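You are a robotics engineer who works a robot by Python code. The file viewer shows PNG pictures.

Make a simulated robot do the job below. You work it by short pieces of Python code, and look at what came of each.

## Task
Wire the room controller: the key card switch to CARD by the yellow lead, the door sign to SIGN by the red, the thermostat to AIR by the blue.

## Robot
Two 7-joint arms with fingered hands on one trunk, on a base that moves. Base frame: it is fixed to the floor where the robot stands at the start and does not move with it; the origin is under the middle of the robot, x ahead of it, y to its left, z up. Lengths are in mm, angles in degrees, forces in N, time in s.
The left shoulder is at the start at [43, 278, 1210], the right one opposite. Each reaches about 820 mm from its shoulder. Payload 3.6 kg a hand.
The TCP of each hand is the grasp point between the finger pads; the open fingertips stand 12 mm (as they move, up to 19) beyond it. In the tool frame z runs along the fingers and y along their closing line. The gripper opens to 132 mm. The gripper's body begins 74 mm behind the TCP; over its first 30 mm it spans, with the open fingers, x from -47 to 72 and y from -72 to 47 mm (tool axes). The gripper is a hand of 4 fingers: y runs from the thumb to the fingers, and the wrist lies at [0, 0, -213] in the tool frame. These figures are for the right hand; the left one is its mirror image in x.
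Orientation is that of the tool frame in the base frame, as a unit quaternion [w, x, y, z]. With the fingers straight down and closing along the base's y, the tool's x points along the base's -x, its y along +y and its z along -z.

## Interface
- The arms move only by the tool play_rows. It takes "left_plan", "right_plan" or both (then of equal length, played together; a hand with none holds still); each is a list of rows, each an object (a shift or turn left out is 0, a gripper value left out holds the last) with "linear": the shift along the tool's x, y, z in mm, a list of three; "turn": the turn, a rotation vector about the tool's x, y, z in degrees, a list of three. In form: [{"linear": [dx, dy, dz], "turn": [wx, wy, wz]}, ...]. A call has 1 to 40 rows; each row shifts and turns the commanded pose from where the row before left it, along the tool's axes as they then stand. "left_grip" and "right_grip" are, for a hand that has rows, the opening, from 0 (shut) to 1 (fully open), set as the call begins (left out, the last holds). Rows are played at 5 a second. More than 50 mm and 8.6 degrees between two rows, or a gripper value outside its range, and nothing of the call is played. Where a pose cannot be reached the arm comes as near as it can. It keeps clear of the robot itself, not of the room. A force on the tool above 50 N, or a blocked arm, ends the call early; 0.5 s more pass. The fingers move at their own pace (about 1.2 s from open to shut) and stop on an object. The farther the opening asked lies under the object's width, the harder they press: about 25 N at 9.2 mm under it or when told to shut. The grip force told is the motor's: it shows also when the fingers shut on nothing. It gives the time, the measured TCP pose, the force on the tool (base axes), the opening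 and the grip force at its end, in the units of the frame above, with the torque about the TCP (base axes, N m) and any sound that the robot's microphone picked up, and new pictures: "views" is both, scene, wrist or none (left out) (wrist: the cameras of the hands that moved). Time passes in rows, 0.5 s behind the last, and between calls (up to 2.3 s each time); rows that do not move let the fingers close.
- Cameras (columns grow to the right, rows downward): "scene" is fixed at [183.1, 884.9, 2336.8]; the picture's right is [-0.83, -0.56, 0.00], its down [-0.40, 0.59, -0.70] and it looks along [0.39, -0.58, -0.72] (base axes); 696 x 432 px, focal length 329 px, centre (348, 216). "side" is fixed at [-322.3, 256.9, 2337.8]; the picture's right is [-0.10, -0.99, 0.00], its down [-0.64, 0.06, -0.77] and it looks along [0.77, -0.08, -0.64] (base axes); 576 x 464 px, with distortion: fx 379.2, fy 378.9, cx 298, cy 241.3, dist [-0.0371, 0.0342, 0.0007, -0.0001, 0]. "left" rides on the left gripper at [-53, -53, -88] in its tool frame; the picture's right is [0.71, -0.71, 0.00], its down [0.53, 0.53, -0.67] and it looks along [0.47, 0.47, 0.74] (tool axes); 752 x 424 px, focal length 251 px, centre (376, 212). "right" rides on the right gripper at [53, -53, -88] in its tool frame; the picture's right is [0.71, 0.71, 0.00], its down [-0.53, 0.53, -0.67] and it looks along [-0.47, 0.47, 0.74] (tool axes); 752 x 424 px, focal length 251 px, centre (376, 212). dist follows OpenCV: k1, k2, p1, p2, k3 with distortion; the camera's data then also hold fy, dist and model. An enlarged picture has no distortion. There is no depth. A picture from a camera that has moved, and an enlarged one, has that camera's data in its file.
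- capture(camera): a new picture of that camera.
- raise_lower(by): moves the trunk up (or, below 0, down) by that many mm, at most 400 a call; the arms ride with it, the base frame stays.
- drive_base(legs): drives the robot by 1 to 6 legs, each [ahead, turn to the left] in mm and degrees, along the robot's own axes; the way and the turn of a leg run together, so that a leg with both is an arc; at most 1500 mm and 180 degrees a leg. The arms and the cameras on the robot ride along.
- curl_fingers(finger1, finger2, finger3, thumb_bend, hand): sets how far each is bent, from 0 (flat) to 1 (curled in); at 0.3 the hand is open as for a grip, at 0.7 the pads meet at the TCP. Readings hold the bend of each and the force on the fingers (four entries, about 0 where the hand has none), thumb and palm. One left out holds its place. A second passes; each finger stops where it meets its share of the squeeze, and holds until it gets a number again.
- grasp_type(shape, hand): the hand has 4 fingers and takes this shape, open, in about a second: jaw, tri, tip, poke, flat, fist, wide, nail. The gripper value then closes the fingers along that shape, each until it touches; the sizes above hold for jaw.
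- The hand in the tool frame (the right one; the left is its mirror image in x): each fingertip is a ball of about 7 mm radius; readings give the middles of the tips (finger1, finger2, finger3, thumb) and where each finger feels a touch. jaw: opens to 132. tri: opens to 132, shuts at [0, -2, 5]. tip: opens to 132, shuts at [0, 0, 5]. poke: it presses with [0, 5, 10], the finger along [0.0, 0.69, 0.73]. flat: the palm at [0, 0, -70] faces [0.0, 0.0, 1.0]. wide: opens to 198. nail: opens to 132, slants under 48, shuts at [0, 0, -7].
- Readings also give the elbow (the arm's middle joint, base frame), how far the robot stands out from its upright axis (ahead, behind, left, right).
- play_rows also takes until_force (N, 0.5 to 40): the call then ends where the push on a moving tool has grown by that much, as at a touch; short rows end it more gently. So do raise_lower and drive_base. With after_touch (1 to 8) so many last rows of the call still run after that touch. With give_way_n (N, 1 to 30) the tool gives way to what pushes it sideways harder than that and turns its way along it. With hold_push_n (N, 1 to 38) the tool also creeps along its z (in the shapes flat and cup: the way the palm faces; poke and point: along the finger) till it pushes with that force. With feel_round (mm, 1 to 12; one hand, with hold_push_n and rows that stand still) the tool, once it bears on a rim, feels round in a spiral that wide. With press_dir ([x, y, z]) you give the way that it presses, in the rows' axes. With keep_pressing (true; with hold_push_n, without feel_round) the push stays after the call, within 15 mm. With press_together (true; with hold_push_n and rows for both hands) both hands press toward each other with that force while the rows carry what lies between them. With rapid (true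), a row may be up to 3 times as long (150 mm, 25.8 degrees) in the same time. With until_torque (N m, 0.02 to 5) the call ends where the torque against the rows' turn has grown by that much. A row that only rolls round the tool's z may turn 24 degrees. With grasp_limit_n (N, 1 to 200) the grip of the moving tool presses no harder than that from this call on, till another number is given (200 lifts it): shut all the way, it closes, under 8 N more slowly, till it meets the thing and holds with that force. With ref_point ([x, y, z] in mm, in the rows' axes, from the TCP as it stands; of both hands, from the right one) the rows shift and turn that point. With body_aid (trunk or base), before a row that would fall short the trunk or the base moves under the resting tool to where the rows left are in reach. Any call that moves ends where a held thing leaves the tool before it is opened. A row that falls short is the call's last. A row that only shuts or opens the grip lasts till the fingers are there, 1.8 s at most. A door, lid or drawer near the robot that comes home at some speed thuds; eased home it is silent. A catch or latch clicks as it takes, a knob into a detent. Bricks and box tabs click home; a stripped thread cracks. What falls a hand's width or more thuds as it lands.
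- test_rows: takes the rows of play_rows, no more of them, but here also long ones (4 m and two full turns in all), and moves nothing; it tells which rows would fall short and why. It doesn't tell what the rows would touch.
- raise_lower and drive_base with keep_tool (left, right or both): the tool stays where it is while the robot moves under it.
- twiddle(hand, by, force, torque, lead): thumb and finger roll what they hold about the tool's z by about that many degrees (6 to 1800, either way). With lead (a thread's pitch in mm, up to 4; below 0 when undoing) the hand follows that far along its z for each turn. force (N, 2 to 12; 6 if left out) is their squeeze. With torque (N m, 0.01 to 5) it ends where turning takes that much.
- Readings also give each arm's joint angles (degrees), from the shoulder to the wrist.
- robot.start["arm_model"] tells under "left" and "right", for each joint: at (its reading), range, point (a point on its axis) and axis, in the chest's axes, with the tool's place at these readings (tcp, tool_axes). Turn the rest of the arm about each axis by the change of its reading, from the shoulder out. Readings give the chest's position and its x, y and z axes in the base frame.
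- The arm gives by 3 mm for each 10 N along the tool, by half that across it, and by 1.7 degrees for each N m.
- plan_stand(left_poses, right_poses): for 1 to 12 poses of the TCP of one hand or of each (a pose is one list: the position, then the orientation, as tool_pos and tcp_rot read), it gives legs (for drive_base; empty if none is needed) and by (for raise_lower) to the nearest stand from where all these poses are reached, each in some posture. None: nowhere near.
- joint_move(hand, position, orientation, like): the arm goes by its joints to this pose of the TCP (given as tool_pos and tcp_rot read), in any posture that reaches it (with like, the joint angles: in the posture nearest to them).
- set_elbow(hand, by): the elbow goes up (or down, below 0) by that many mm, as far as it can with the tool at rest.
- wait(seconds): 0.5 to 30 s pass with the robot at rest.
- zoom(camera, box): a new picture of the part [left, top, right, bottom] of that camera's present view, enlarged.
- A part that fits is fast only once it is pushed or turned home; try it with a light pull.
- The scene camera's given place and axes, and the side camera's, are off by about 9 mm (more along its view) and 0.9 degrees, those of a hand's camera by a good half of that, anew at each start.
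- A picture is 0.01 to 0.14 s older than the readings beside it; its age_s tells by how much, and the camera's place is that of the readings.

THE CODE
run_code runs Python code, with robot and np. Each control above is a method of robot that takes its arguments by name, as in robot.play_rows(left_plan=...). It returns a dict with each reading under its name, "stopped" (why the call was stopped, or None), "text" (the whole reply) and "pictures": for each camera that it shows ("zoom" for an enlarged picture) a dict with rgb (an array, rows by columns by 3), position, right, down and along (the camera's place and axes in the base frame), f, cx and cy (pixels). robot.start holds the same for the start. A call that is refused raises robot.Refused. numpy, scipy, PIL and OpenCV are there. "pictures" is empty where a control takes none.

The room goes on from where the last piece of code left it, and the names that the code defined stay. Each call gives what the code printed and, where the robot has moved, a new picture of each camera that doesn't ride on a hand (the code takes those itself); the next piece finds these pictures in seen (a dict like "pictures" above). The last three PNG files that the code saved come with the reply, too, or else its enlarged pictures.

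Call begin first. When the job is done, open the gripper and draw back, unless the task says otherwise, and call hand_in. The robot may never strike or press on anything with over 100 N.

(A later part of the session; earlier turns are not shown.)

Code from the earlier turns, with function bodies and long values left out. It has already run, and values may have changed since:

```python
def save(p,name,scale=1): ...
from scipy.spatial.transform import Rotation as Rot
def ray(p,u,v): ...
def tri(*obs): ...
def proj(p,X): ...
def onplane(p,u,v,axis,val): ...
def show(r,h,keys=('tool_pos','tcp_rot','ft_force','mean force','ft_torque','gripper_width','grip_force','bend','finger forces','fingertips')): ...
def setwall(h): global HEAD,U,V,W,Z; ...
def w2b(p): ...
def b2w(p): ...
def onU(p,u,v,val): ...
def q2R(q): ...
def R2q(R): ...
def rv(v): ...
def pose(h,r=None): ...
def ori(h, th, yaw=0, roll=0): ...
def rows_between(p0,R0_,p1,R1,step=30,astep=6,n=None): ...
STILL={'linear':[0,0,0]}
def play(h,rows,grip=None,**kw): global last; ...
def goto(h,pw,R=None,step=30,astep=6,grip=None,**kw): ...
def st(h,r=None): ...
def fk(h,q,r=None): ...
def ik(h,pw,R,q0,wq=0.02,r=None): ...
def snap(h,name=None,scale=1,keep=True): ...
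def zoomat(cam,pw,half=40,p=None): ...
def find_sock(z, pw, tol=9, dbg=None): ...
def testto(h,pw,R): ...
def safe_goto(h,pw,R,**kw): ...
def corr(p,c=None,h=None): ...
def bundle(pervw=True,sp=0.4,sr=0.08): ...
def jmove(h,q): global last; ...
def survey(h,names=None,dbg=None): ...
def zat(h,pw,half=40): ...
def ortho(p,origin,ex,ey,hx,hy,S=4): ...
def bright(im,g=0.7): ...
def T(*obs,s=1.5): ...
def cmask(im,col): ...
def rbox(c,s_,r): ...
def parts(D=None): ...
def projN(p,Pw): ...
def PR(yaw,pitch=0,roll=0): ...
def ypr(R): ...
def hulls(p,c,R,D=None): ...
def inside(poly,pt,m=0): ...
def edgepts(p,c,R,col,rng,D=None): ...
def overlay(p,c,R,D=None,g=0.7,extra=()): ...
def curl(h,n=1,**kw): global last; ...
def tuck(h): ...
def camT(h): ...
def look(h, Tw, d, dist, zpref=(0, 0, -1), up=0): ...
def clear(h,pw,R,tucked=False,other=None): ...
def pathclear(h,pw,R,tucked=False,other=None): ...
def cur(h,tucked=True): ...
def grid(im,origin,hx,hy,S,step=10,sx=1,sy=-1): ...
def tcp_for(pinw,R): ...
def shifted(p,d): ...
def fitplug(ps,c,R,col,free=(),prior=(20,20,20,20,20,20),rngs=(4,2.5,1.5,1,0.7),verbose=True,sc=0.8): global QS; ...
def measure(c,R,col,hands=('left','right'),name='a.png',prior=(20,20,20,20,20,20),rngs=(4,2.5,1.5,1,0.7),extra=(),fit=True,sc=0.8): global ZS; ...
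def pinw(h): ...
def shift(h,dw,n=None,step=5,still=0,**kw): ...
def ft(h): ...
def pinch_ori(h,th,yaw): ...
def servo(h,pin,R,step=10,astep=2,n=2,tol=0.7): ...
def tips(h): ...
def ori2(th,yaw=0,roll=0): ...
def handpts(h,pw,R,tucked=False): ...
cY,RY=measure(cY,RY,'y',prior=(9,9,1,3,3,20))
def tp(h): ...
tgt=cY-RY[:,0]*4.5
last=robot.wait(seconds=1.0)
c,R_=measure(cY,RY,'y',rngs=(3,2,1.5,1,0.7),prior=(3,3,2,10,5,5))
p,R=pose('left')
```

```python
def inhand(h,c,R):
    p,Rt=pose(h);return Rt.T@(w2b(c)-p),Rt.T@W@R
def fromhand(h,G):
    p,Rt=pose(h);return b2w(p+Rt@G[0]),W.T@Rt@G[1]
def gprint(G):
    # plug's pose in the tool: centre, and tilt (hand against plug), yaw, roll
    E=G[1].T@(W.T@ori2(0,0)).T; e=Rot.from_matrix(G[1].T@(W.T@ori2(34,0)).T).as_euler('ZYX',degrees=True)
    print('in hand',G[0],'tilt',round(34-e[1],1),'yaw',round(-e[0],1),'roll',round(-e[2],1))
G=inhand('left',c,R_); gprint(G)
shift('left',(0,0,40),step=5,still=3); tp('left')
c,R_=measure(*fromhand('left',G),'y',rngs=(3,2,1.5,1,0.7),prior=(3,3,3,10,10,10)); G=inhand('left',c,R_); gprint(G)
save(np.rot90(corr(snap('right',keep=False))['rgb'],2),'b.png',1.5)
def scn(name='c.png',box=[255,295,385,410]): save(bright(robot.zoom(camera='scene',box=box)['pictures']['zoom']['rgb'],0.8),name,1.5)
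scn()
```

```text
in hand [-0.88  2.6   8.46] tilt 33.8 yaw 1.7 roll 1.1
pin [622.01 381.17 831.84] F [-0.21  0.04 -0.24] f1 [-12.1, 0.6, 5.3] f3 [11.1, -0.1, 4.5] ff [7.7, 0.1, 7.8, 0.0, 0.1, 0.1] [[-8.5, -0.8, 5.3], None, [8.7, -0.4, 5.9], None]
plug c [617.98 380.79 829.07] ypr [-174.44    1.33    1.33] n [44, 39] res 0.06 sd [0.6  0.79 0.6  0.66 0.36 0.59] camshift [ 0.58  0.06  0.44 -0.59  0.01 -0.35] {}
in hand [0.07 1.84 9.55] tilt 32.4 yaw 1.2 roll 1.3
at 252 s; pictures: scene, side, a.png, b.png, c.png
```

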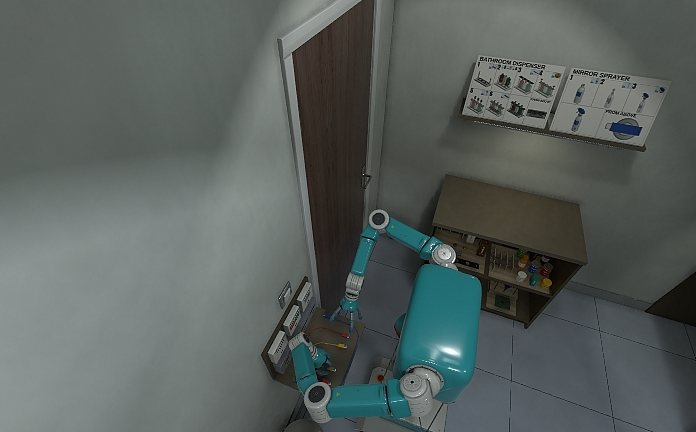

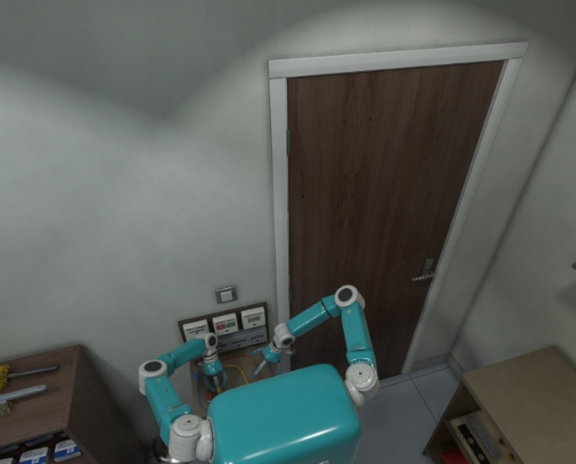

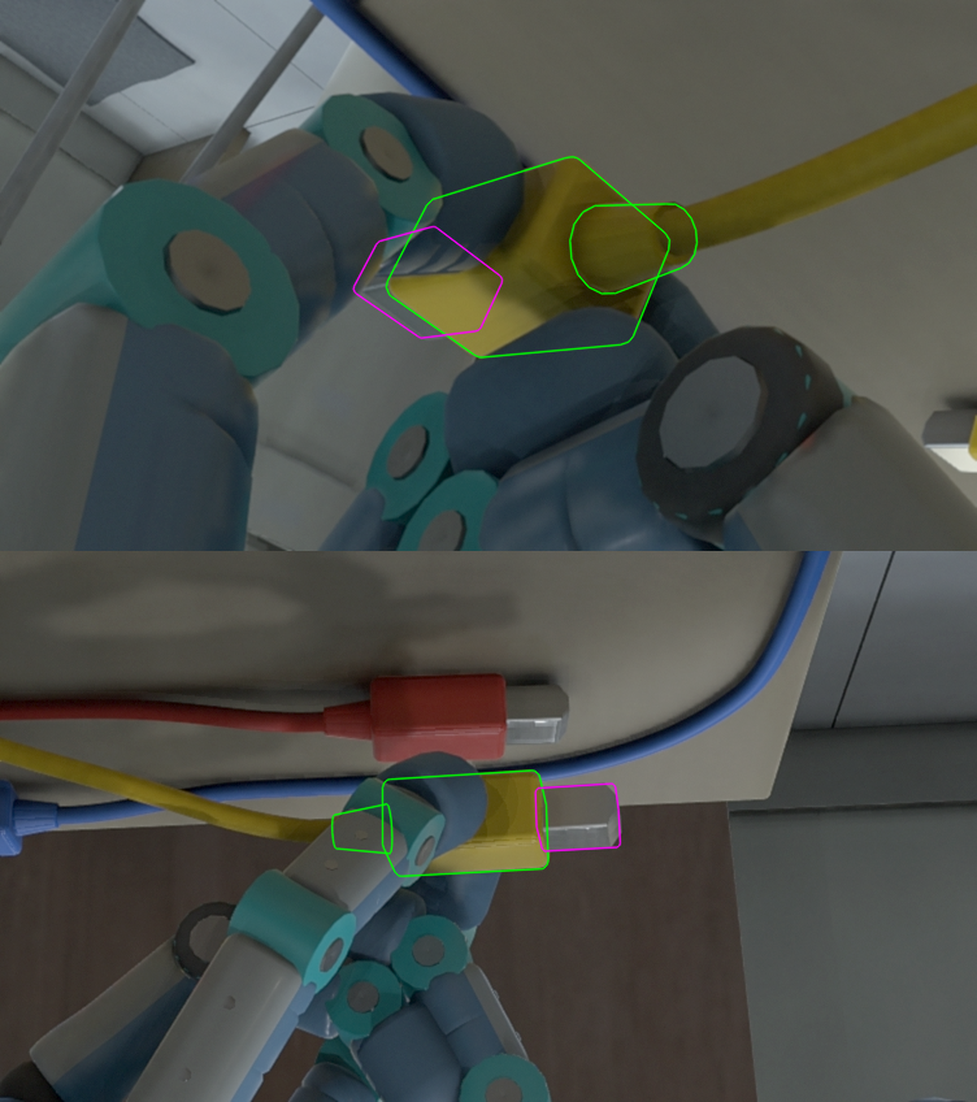

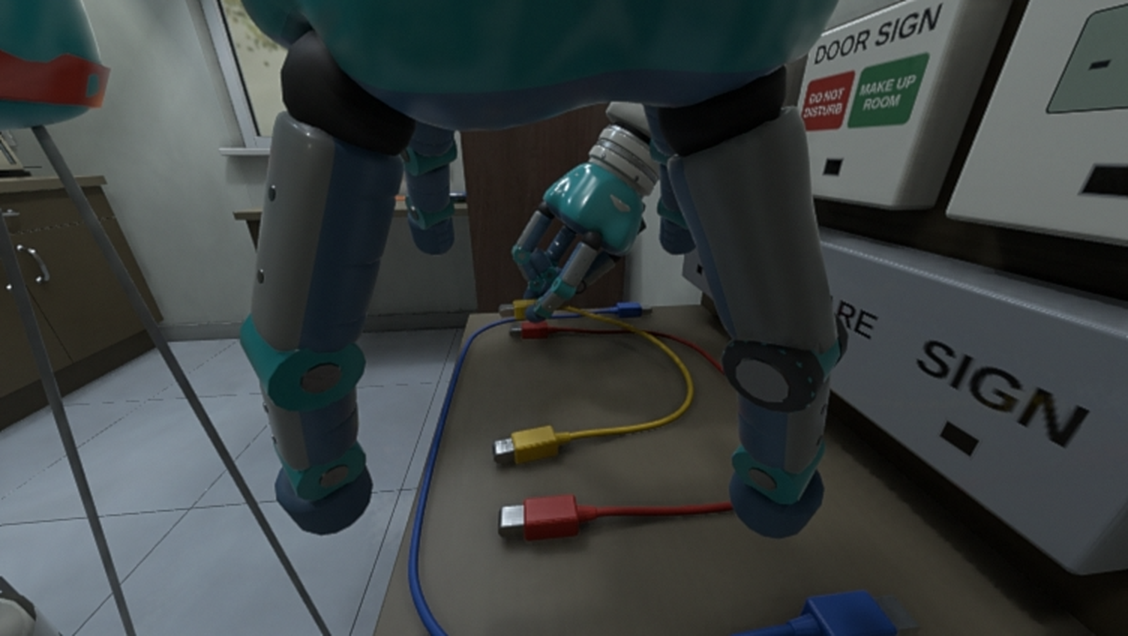

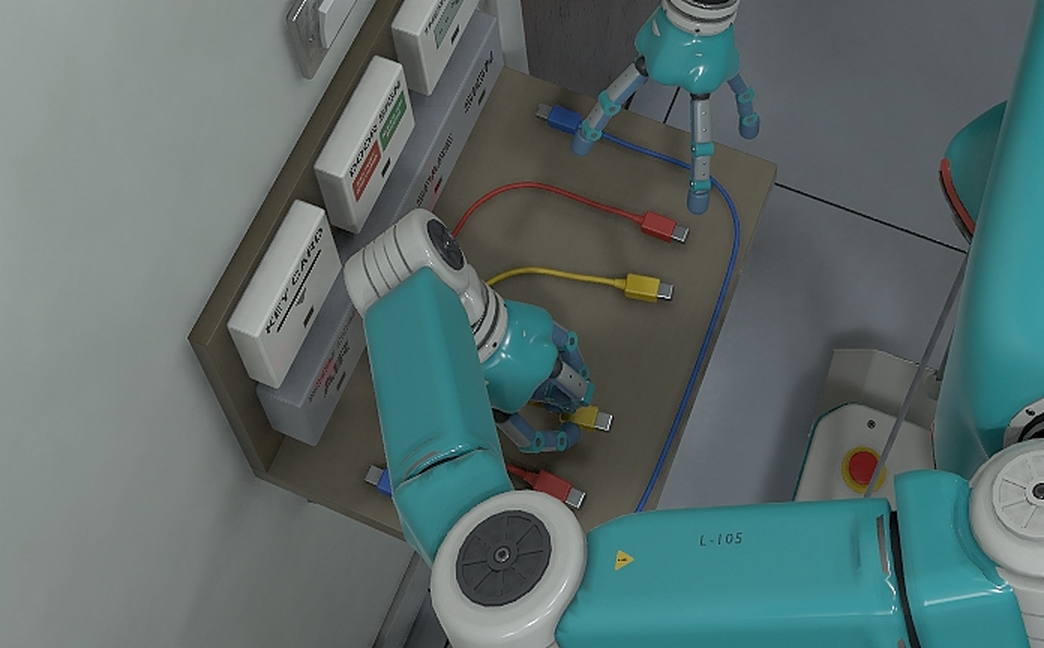

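```python
def tool_for(G,cw,Rp):
    Rt=W@Rp@G[1].T; return np.array(cw,float)-W.T@Rt@G[0],Rt
pw,Rt=tool_for(G,(624,366,805),PR(160)); print(pathclear('left',pw,Rt,True,cur('right',False)))
if safe_goto('left',pw,Rt,step=8,astep=3):
    play('left',[STILL]*2); st('left')
    c,R_=fromhand('left',G); shift('left',(0,0,790-c[2]),step=4,still=1); 
    shift('left',(0,0,-7),step=1,until_force=1.5); tp('left'); print(fromhand('left',G)[0])
    curl('left',1,finger1=0.62,finger3=0.62); tp('left')
    shift('left',(0,0,60),step=8,still=1)
scn()
```

```text
{'dev': 13, 'shelf': 20, 'ctrl': 33}
left t 254.6 w [631.59 362.54 811.6 ] z [-0.5   0.21 -0.84] x [-0.36 -0.93 -0.02] F [ 0.28  0.03 -0.2 ] J [  72.   25.  -91.   66.  100.  -92. -148.] elb [ 567.  518. 1120.]
STOPPED stopped in row 6 (left hand): the force on the tool changed by as much as was asked; the commanded pose now lies on the row's line, as far along as the tool got
pin [628.27 364.48 790.49] F [ 0.64 -0.34  0.9 ] f1 [-12.1, 0.6, 5.3] f3 [11.1, -0.1, 4.5] ff [7.8, 0.0, 7.9, 0.1, 0.0, 0.1] [[-7.7, -0.5, 4.2], None, [8.1, 0.2, 4.9], None]
[624.54 365.9  787.64]
pin [628.51 364.63 790.29] F [ 0.24 -0.05  0.48] f1 [-18.9, 0.4, 4.9] f3 [20.0, 0.7, 5.0] ff [0.1, 0.1, 1.8, 0.1, 0.0, 0.0] [None, None, [18.2, -4.3, 12.1], None]
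at 261 s; pictures: scene, side, c.png
```

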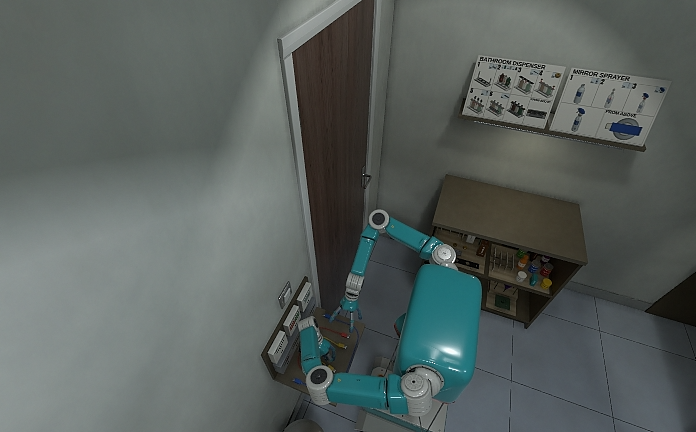

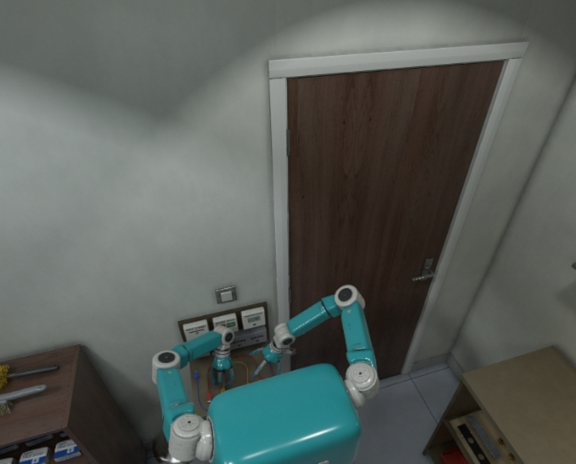

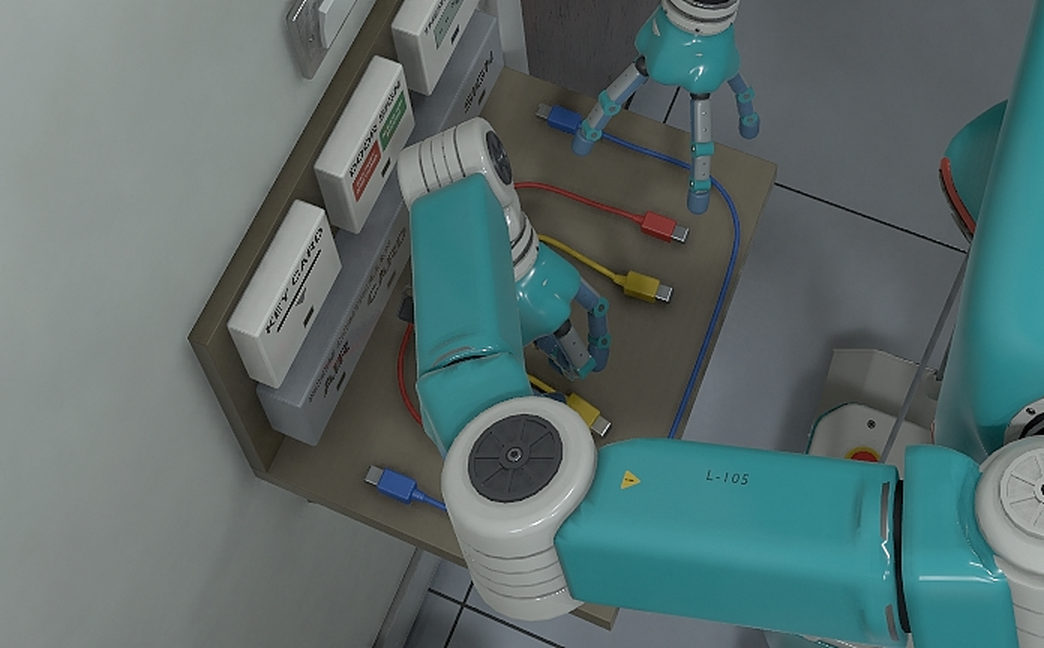

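```python
def watch(Tw,d=(0.1,0.9,-0.4),dist=330,h='right',zpref=(0,0,-1),up=0,minc=15):
    pw,R=look(h,Tw,d,dist,zpref,up); o='left' if h=='right' else 'right'
    pc=pathclear(h,pw,R,False,cur(o)); print('watch',pw,pc)
    if min(pc.values())<minc: print('NOT MOVED'); return False
    ok=safe_goto(h,pw,R); play(h,[STILL]*2); st(h); return ok
def mv(pin,R,h='left',minc=8,step=15,astep=4):
    pw=tcp_for(pin,R); o='left' if h=='right' else 'right'
    pc=pathclear(h,pw,R,True,cur(o,False))
    if min(pc.values())<minc: raise RuntimeError(f'too near {pc}')
    if not safe_goto(h,pw,R,step=step,astep=astep): raise RuntimeError('reach')
    if last['stopped']: raise RuntimeError('stopped')
    print(pc,end=' ');st(h)
watch((650,250,830))
cYR,RYR=measure((618,252,786),PR(188),'y',hands=('right',),prior=(9,9,0.3,1,1,20),rngs=(6,4,2.5,1.5,1,0.7))
yaw=ypr(RYR)[0]%360; tgt=cYR-RYR[:,0]*4.5
mv([tgt[0],tgt[1],855],ori2(28,yaw)); mv([tgt[0],tgt[1],815],ori2(34,yaw)); play('left',[STILL]*2)
cYR,RYR=measure(cYR,RYR,'y',prior=(9,9,1,3,3,20),name='b.png'); scn()
```

```text
watch [625.74  62.87 911.59] {'other': 68, 'shelf': 95, 'ctrl': 112}
right t 263.5 w [622.77  63.79 912.4 ] z [ 0.05  0.41 -0.91] x [-0.77 -0.56 -0.29] F [-0.    0.09 -0.04] J [  90.   59. -107.  120.   86.  -34.  -50.] elb [ 542. -257. 1266.]
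plug c [617.69 253.51 785.96] ypr [-176.3     0.21    0.63] n [95] res 0.02 sd [0.8  1.28 0.29 0.67 0.76 1.29] camshift [ 0.   -0.01  0.29] {}
{'dev': 18, 'ctrl': 30, 'board': 42} left t 265.5 w [623.05 254.64 859.1 ] z [-0.47 -0.03 -0.88] x [ 0.06 -1.    0.  ] F [-0.21  0.45  0.3 ] J [  73.   21.  -81.   71.  104.  -88. -117.] elb [ 576.  499. 1127.]
{'dev': 13, 'shelf': 28, 'board': 36} left t 266.6 w [623.29 253.36 819.4 ] z [-0.55 -0.04 -0.83] x [ 0.07 -1.   -0.  ] F [-0.36 -0.23 -0.1 ] J [  70.   15.  -82.   57.  105.  -90. -125.] elb [ 567.  467. 1096.]
plug c [617.34 253.94 785.56] ypr [-176.43    0.2     0.68] n [72, 73] res 0.04 sd [0.59 0.69 0.53 0.66 0.21 0.25] camshift [ 0.6   0.11 -0.04 -0.6  -0.11  0.3 ] {}
at 267 s; pictures: scene, side, a.png, b.png, c.png
```

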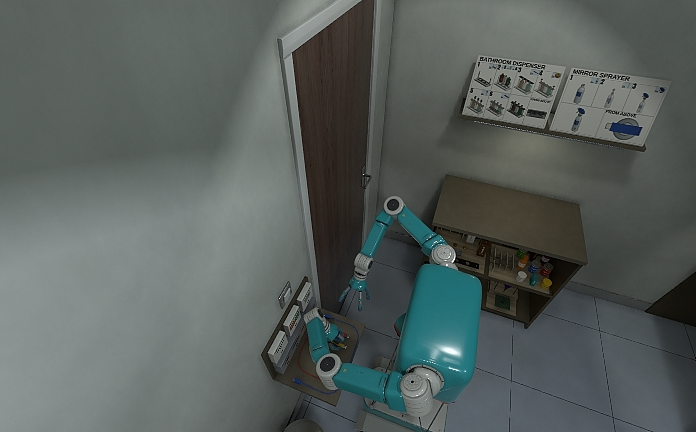

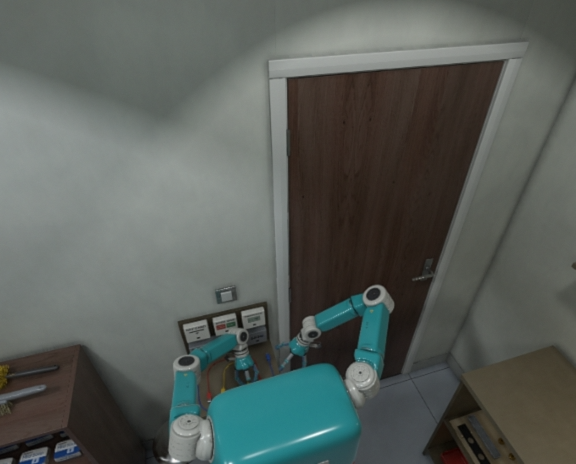

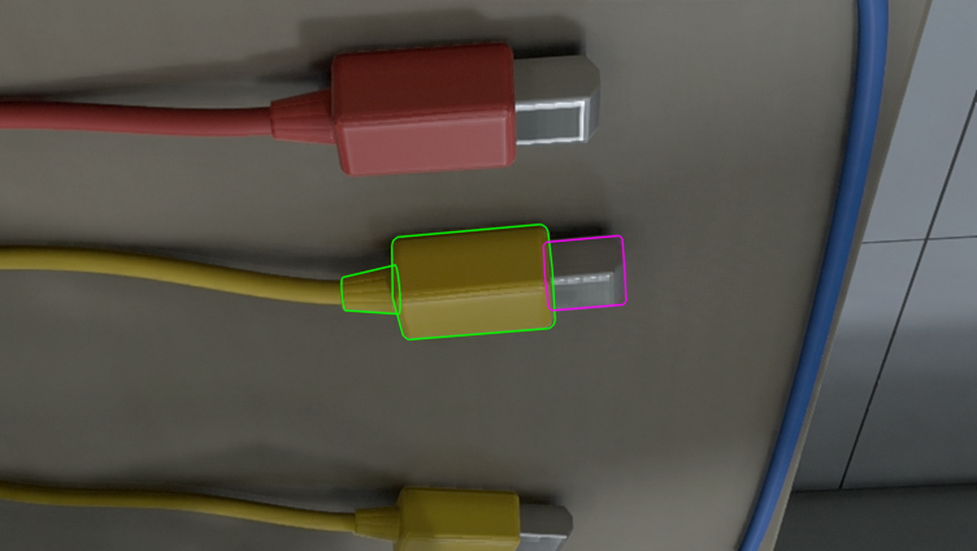

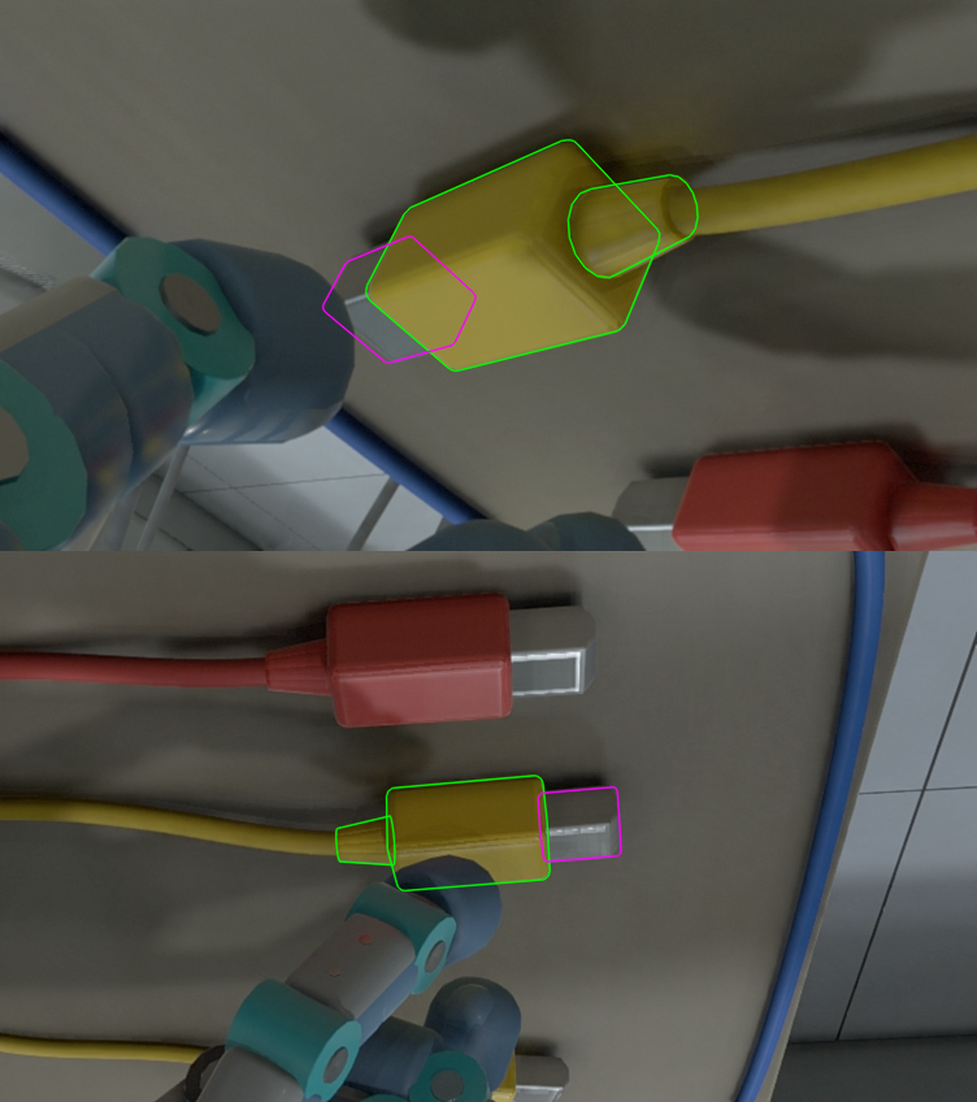

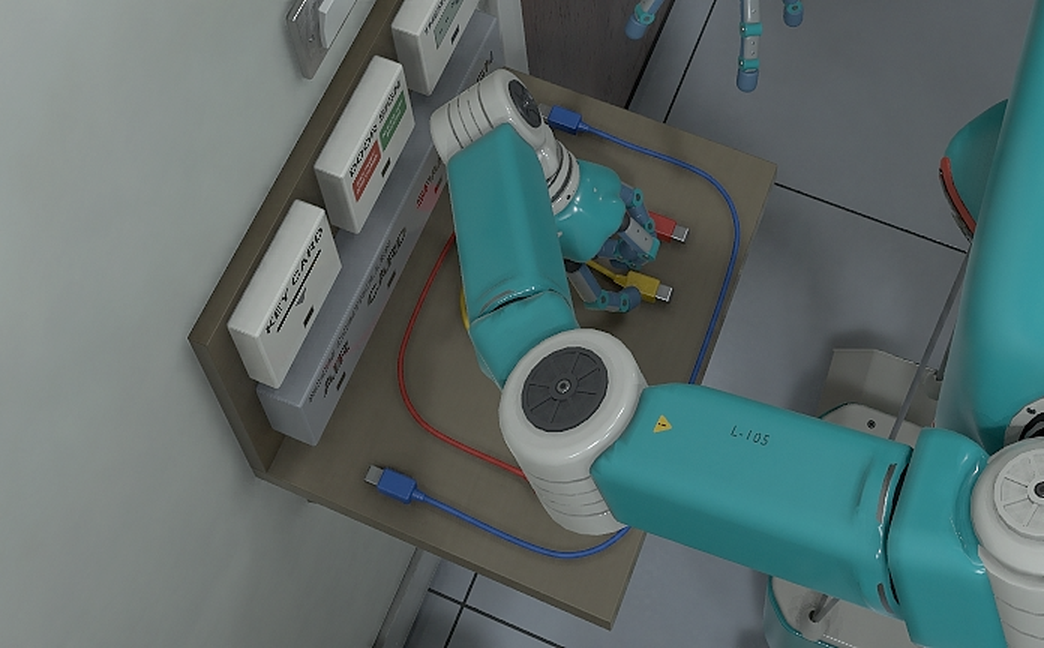

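```python
def grab(c,Rp,col,th=34,back=4.5,h='left',name='a.png',lift=25,hands=('left','right')):
    yaw=ypr(Rp)[0]; tgt=c-PR(yaw)[:,0]*back
    curl(h,1,finger1=0.63,finger3=0.63)
    servo(h,[tgt[0],tgt[1],801],ori2(th,yaw)); 
    zs=[pinw(h)[2]];tot=0
    for dz in (-4,-3,-2,-1.2,-1,-1,-1,-1,-1):
        shift(h,(0,0,dz),still=2); tot+=dz; zs.append(pinw(h)[2]-tot)
        if max(last[h+'_finger forces'])>0.4: break
    tp(h); zest=np.mean(zs)+tot; print('z est',round(zest,1))
    if zest>791.3: raise RuntimeError('touched early')
    shift(h,(0,0,1.3),still=2)
    curl(h,1,finger1=0.66,finger3=0.66); curl(h,1,finger1=0.8,finger3=0.8); play(h,[STILL]*3); tp(h)
    G=inhand(h,c,Rp)
    shift(h,(0,0,lift),step=5,still=3); tp(h)
    c,R_=measure(*fromhand(h,G),col,rngs=(3,2,1.5,1,0.7),prior=(3,3,3,10,10,10),name=name,hands=hands); G=inhand(h,c,R_); gprint(G)
    return G
G=grab(cYR,RYR,'y')
```

```text
pin [621.49 254.52 801.77] want [621.83 254.22 801.  ]
pin [622.15 254.27 788.07] F [-0.59  0.2   1.63] f1 [-18.4, -0.4, 5.3] f3 [18.5, 0.2, 4.5] ff [0.7, 0.0, 0.9, 0.1, 0.0, 0.1] [[-16.9, -3.5, 12.4], None, [16.8, -4.2, 12.7], None]
z est 788.4
STOPPED stopped in row 3 (left hand): the held thing left the tool; the commanded pose is now the measured one
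pin [621.9  253.61 788.27] F [-0.31 -0.39  0.61] f1 [-8.3, 0.2, 1.9] f3 [15.2, 0.1, 4.8] ff [7.5, 0.0, 8.3, 0.0, 0.0, 0.1] [[-3.6, 0.5, 2.8], None, [13.0, -0.8, 4.9], None]
pin [622.9  254.42 814.77] F [ 0.12 -0.19 -0.07] f1 [-8.3, 0.2, 1.9] f3 [15.2, 0.1, 4.8] ff [7.4, 0.1, 7.4, 0.0, 0.1, 0.1] [[-3.7, 0.4, 3.1], None, [11.9, 0.2, 3.1], None]
plug c [619.55 252.9  812.12] ypr [173.98   0.67  -5.51] n [24, 49] res 0.05 sd [0.65 0.88 0.61 1.11 0.46 0.71] camshift [ 0.27 -0.3  -0.77 -0.36  0.43  0.76] {}
in hand [1.32 1.35 9.11] tilt 34.4 yaw -9.4 roll -5.6
at 284 s; pictures: scene, side, a.png
```

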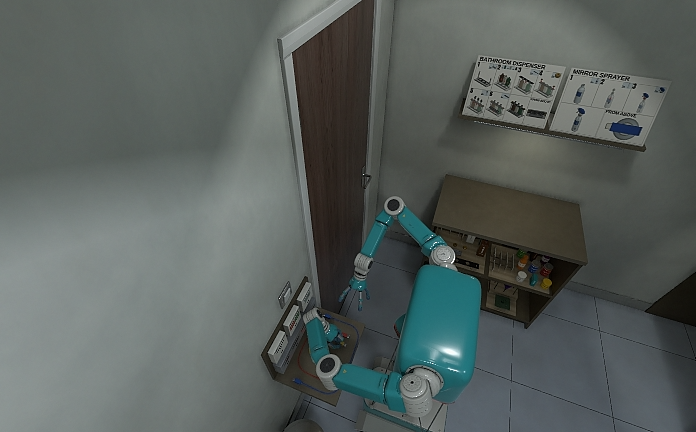

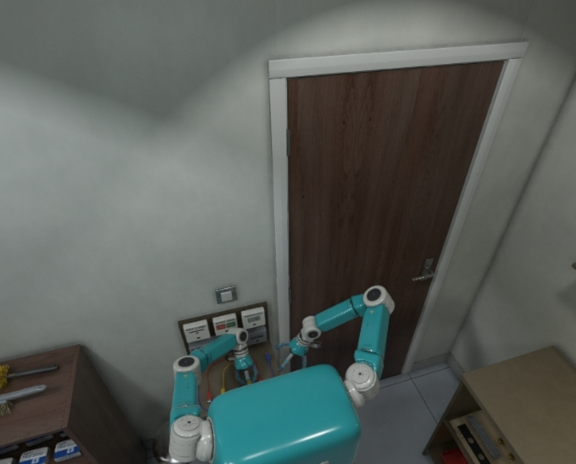

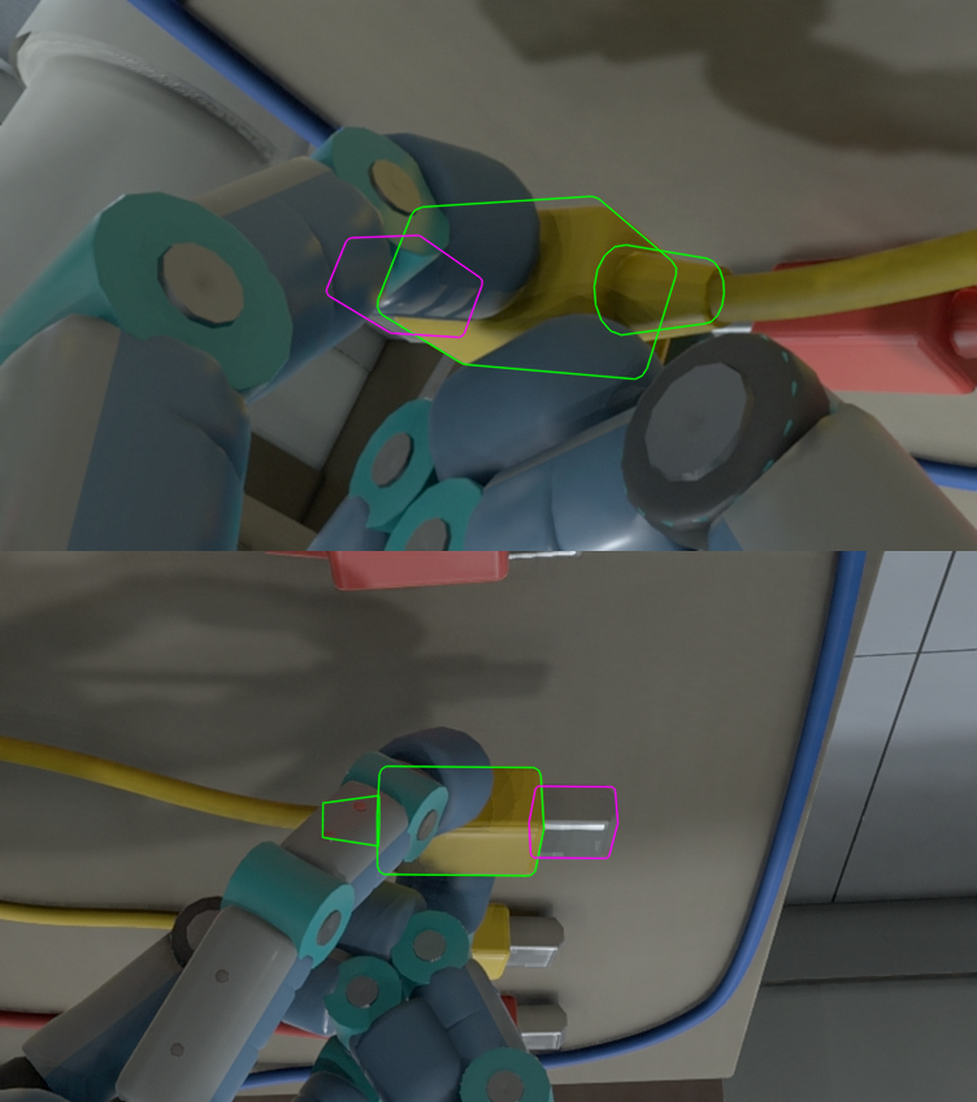

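```python
def putdown(G,h='left',open_=0.62,up=25):
    c,R_=fromhand(h,G); shift(h,(0,0,791-c[2]),step=4,still=1)
    shift(h,(0,0,-8),step=1,until_force=1.2); tp(h); c,R_=fromhand(h,G)
    shift(h,(0,0,0.7),still=1)
    curl(h,1,finger1=open_,finger3=open_); tp(h)
    shift(h,(0,0,up),step=5,still=2); return c,R_
c,R_=putdown(G)
cYR,RYR=measure([c[0],c[1],786],PR(ypr(R_)[0]),'y',prior=(9,9,1,3,3,20),name='b.png')
def grab(c,Rp,col,th=34,back=4.5,h='left',name='a.png',lift=25,hands=('left','right'),zg=790.0):
    yaw=ypr(Rp)[0]; tgt=c-PR(yaw)[:,0]*back
    curl(h,1,finger1=0.63,finger3=0.63)
    servo(h,[tgt[0],tgt[1],801],ori2(th,yaw)); 
    ps=[pinw(h)];tot=np.zeros(3)
    for zt in (798,795,793,791.5,zg+0.6,zg):
        est=np.mean(ps,0)+tot; d=np.array([tgt[0],tgt[1],zt])-est; d[:2]*=0.5
        shift(h,d,still=2); tot+=d; ps.append(pinw(h)-tot)
        if max(last[h+'_finger forces'])>0.4: break
    est=np.mean(ps,0)+tot; print('est',est,end=' '); tp(h)
    if max(last[h+'_finger forces'])>0.4:
        if est[2]>791.3: raise RuntimeError('touched early')
        shift(h,(0,0,1.5),still=2); tp(h)
    curl(h,1,finger1=0.645,finger3=0.645); tp(h)
    curl(h,1,finger1=0.66,finger3=0.66); tp(h)
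    curl(h,1,finger1=0.8,finger3=0.8); tp(h)
    G=inhand(h,c,Rp)
    shift(h,(0,0,lift),step=5,still=3); tp(h)
    c,R_=measure(*fromhand(h,G),col,rngs=(3,2,1.5,1,0.7),prior=(3,3,3,10,10,10),name=name,hands=hands); G=inhand(h,c,R_); gprint(G)
    return G
G=grab(cYR,RYR,'y')
```

```text
STOPPED stopped in row 7 (left hand): the force on the tool changed by as much as was asked; the commanded pose now lies on the row's line, as far along as the tool got
pin [623.64 253.14 788.47] F [-0.22 -0.06  0.  ] f1 [-8.1, -0.4, 3.4] f3 [15.2, 0.1, 4.8] ff [7.8, 0.1, 8.0, 0.0, 0.1, 0.0] [[-3.9, -0.6, 2.5], None, [12.7, -0.5, 4.2], None]
pin [622.06 253.37 788.77] F [0.12 0.05 0.14] f1 [-19.9, -0.2, 4.2] f3 [17.2, 0.7, 5.1] ff [0.1, 0.1, 0.1, 0.0, 0.1, 0.0] None
plug c [619.49 252.77 785.4 ] ypr [173.56   0.19   0.36] n [72, 90] res 0.04 sd [0.59 0.67 0.52 0.7  0.18 0.24] camshift [ 1.26  0.32 -0.22 -1.26 -0.33  0.61] {}
pin [624.55 251.59 801.97] want [623.96 252.27 801.  ]
est [623.62 252.5  790.18] pin [622.55 253.24 791.27] F [-0.36  0.2   0.12] f1 [-20.1, 0.5, 6.0] f3 [17.5, 0.2, 4.9] ff [0.1, 0.0, 0.0, 0.0, 0.0, 0.0] None
pin [622.55 253.24 791.17] F [-0.14 -0.04 -0.09] f1 [-17.1, -0.5, 6.7] f3 [16.0, 0.0, 4.8] ff [0.0, 0.0, 0.0, 0.0, 0.1, 0.0] None
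pin [622.65 253.22 791.27] F [-0.06 -0.01  0.05] f1 [-14.0, 0.5, 5.5] f3 [13.2, 0.2, 5.9] ff [1.3, 0.0, 1.2, 0.1, 0.0, 0.0] [[-9.0, 0.3, 5.8], None, [7.0, -0.2, 4.7], None]
pin [622.55 253.24 791.17] F [-0.11 -0.03  0.16] f1 [-13.1, 0.8, 5.1] f3 [11.7, 0.4, 3.8] ff [8.0, 0.1, 7.8, 0.0, 0.0, 0.0] [[-8.6, -0.4, 4.7], None, [6.6, 1.0, 4.1], None]
pin [625.03 252.4  814.57] F [-0.06  0.27 -0.52] f1 [-13.1, 0.8, 5.1] f3 [11.7, 0.4, 3.8] ff [7.9, 0.1, 8.0, 0.0, 0.1, 0.0] [[-8.8, -0.3, 5.2], None, [7.0, 0.3, 4.0], None]
plug c [621.46 252.63 810.56] ypr [174.59   0.71   2.44] n [51, 55] res 0.04 sd [0.59 0.73 0.61 0.66 0.28 0.43] camshift [ 0.12  0.11 -0.35 -0.09 -0.16  0.22] {}
in hand [ 0.17  0.7  10.33] tilt 33.6 yaw 0.9 roll 2.5
at 305 s; pictures: scene, side, b.png, a.png
```

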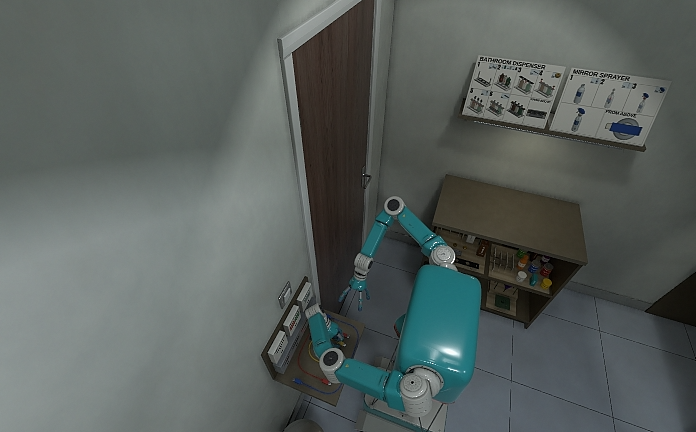

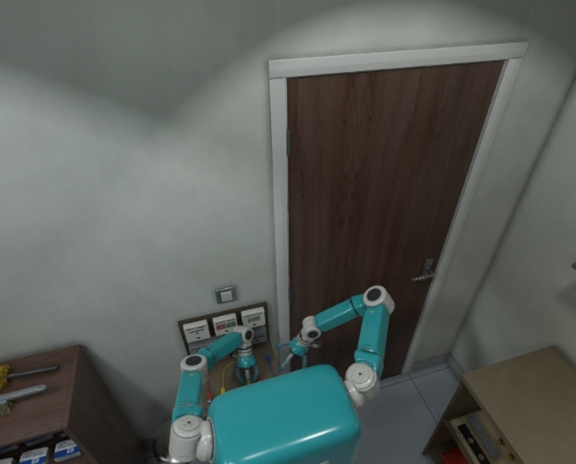

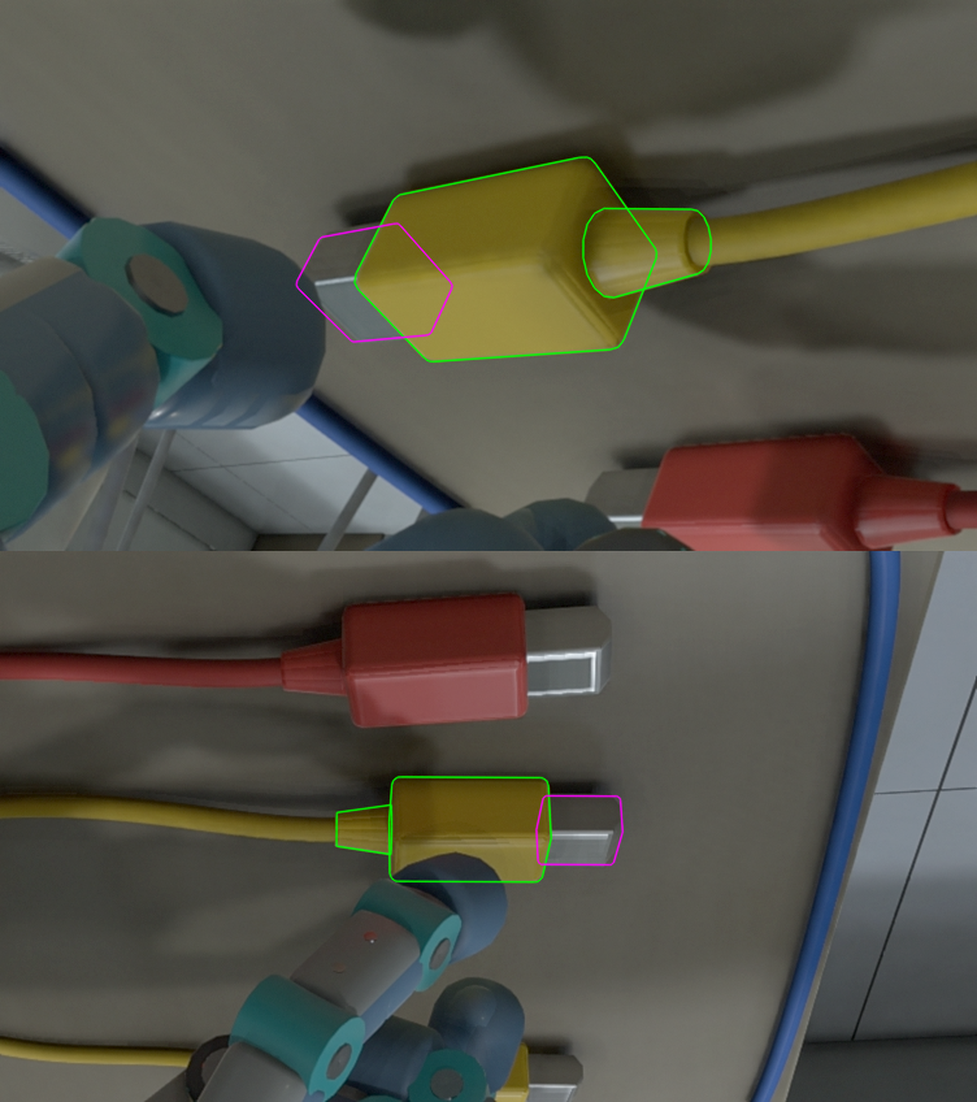

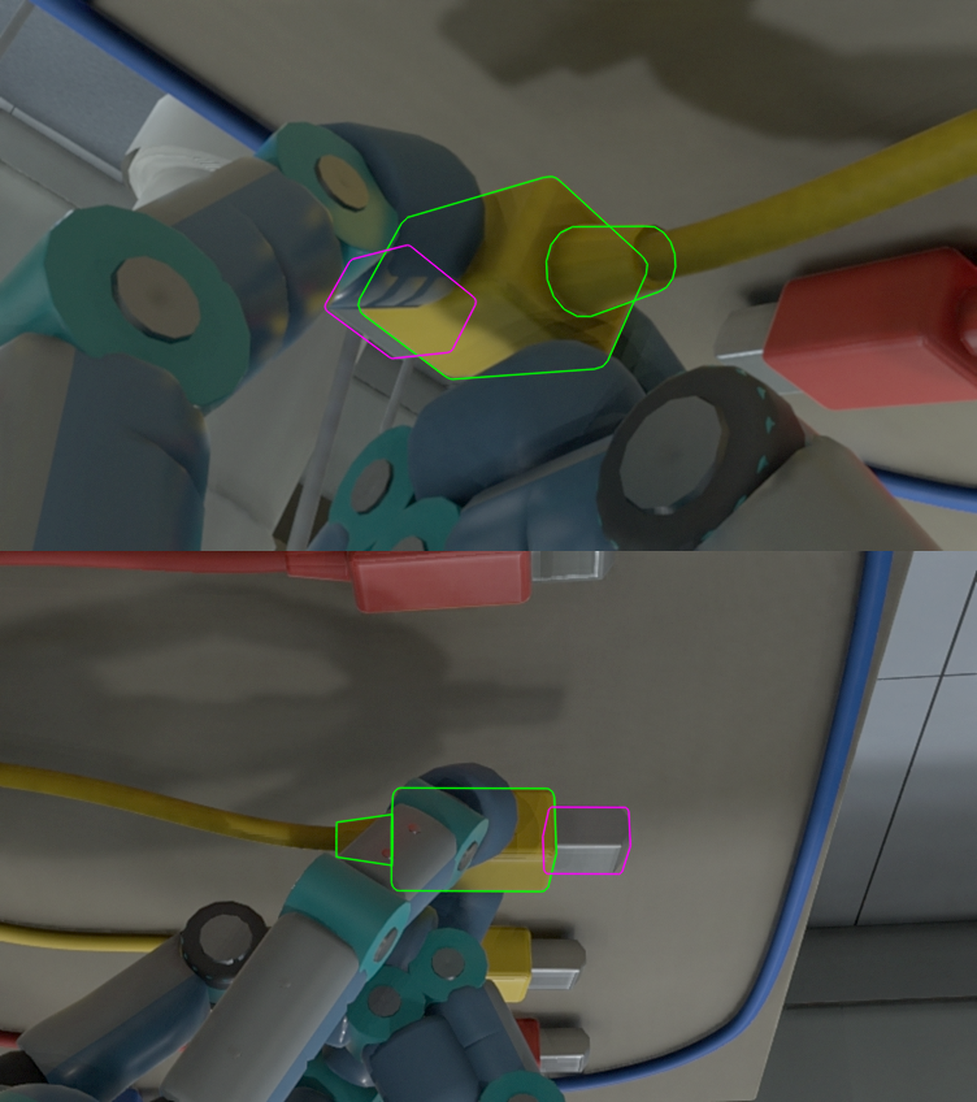

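```python
def mvp(G,cw,yaw,pitch=0,roll=0,h='left',minc=8,step=12,astep=4):
    pw,Rt=tool_for(G,cw,PR(yaw,pitch,roll)); o='left' if h=='right' else 'right'
    pc=pathclear(h,pw,Rt,True,cur(o,False))
    if min(pc.values())<minc: raise RuntimeError(f'too near {pc}')
    if not safe_goto(h,pw,Rt,step=step,astep=astep): raise RuntimeError('reach')
    if last['stopped']: raise RuntimeError('stopped')
    print(pc,end=' ');st(h)
def eye(h='right',name='b.png'): save(bright(np.rot90(corr(snap(h,keep=False))['rgb'],2),0.8),name,1.5)
watch((680,250,830),d=(0.15,0.85,-0.45),dist=480)
mvp(G,(615,225,835),215); mvp(G,(635,170,840),255); mvp(G,(665,112,840),280)
eye(); scn()
```

```text
watch [621.69 -60.6  992.95] {'other': 84, 'ctrl': 117, 'shelf': 125}
right t 307.4 w [623.25 -59.84 991.5 ] z [ 0.07  0.35 -0.93] x [-0.81 -0.53 -0.25] F [-0.07 -0.19 -0.03] J [  97.   84. -105.  126.  106.  -47.  -73.] elb [ 441. -342. 1308.]
{'dev': 10, 'shelf': 27, 'board': 33} left t 310.1 w [619.76 229.17 843.8 ] z [-0.47 -0.28 -0.84] x [ 0.56 -0.83 -0.04] F [-0.29  0.06  0.  ] J [ 67.  24. -76.  74. 106. -79. -91.] elb [ 562.  519. 1093.]
{'dev': 36, 'shelf': 52, 'board': 60} left t 312.8 w [636.18 175.35 849.2 ] z [-0.19 -0.53 -0.83] x [ 0.96 -0.27 -0.04] F [ 0.09 -0.53 -0.7 ] J [ 64.  28. -76.  87.  94. -56. -45.] elb [ 552.  542. 1086.]
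{'shelf': 56, 'dev': 80, 'ctrl': 81} left t 314.5 w [664.51 117.96 847.7 ] z [ 0.05 -0.55 -0.83] x [ 0.99  0.15 -0.05] F [ 0.19 -0.55  0.  ] J [ 67.  21. -79.  85.  76. -47.  -7.] elb [ 561.  502. 1088.]
at 315 s; pictures: scene, side, b.png, c.png
```

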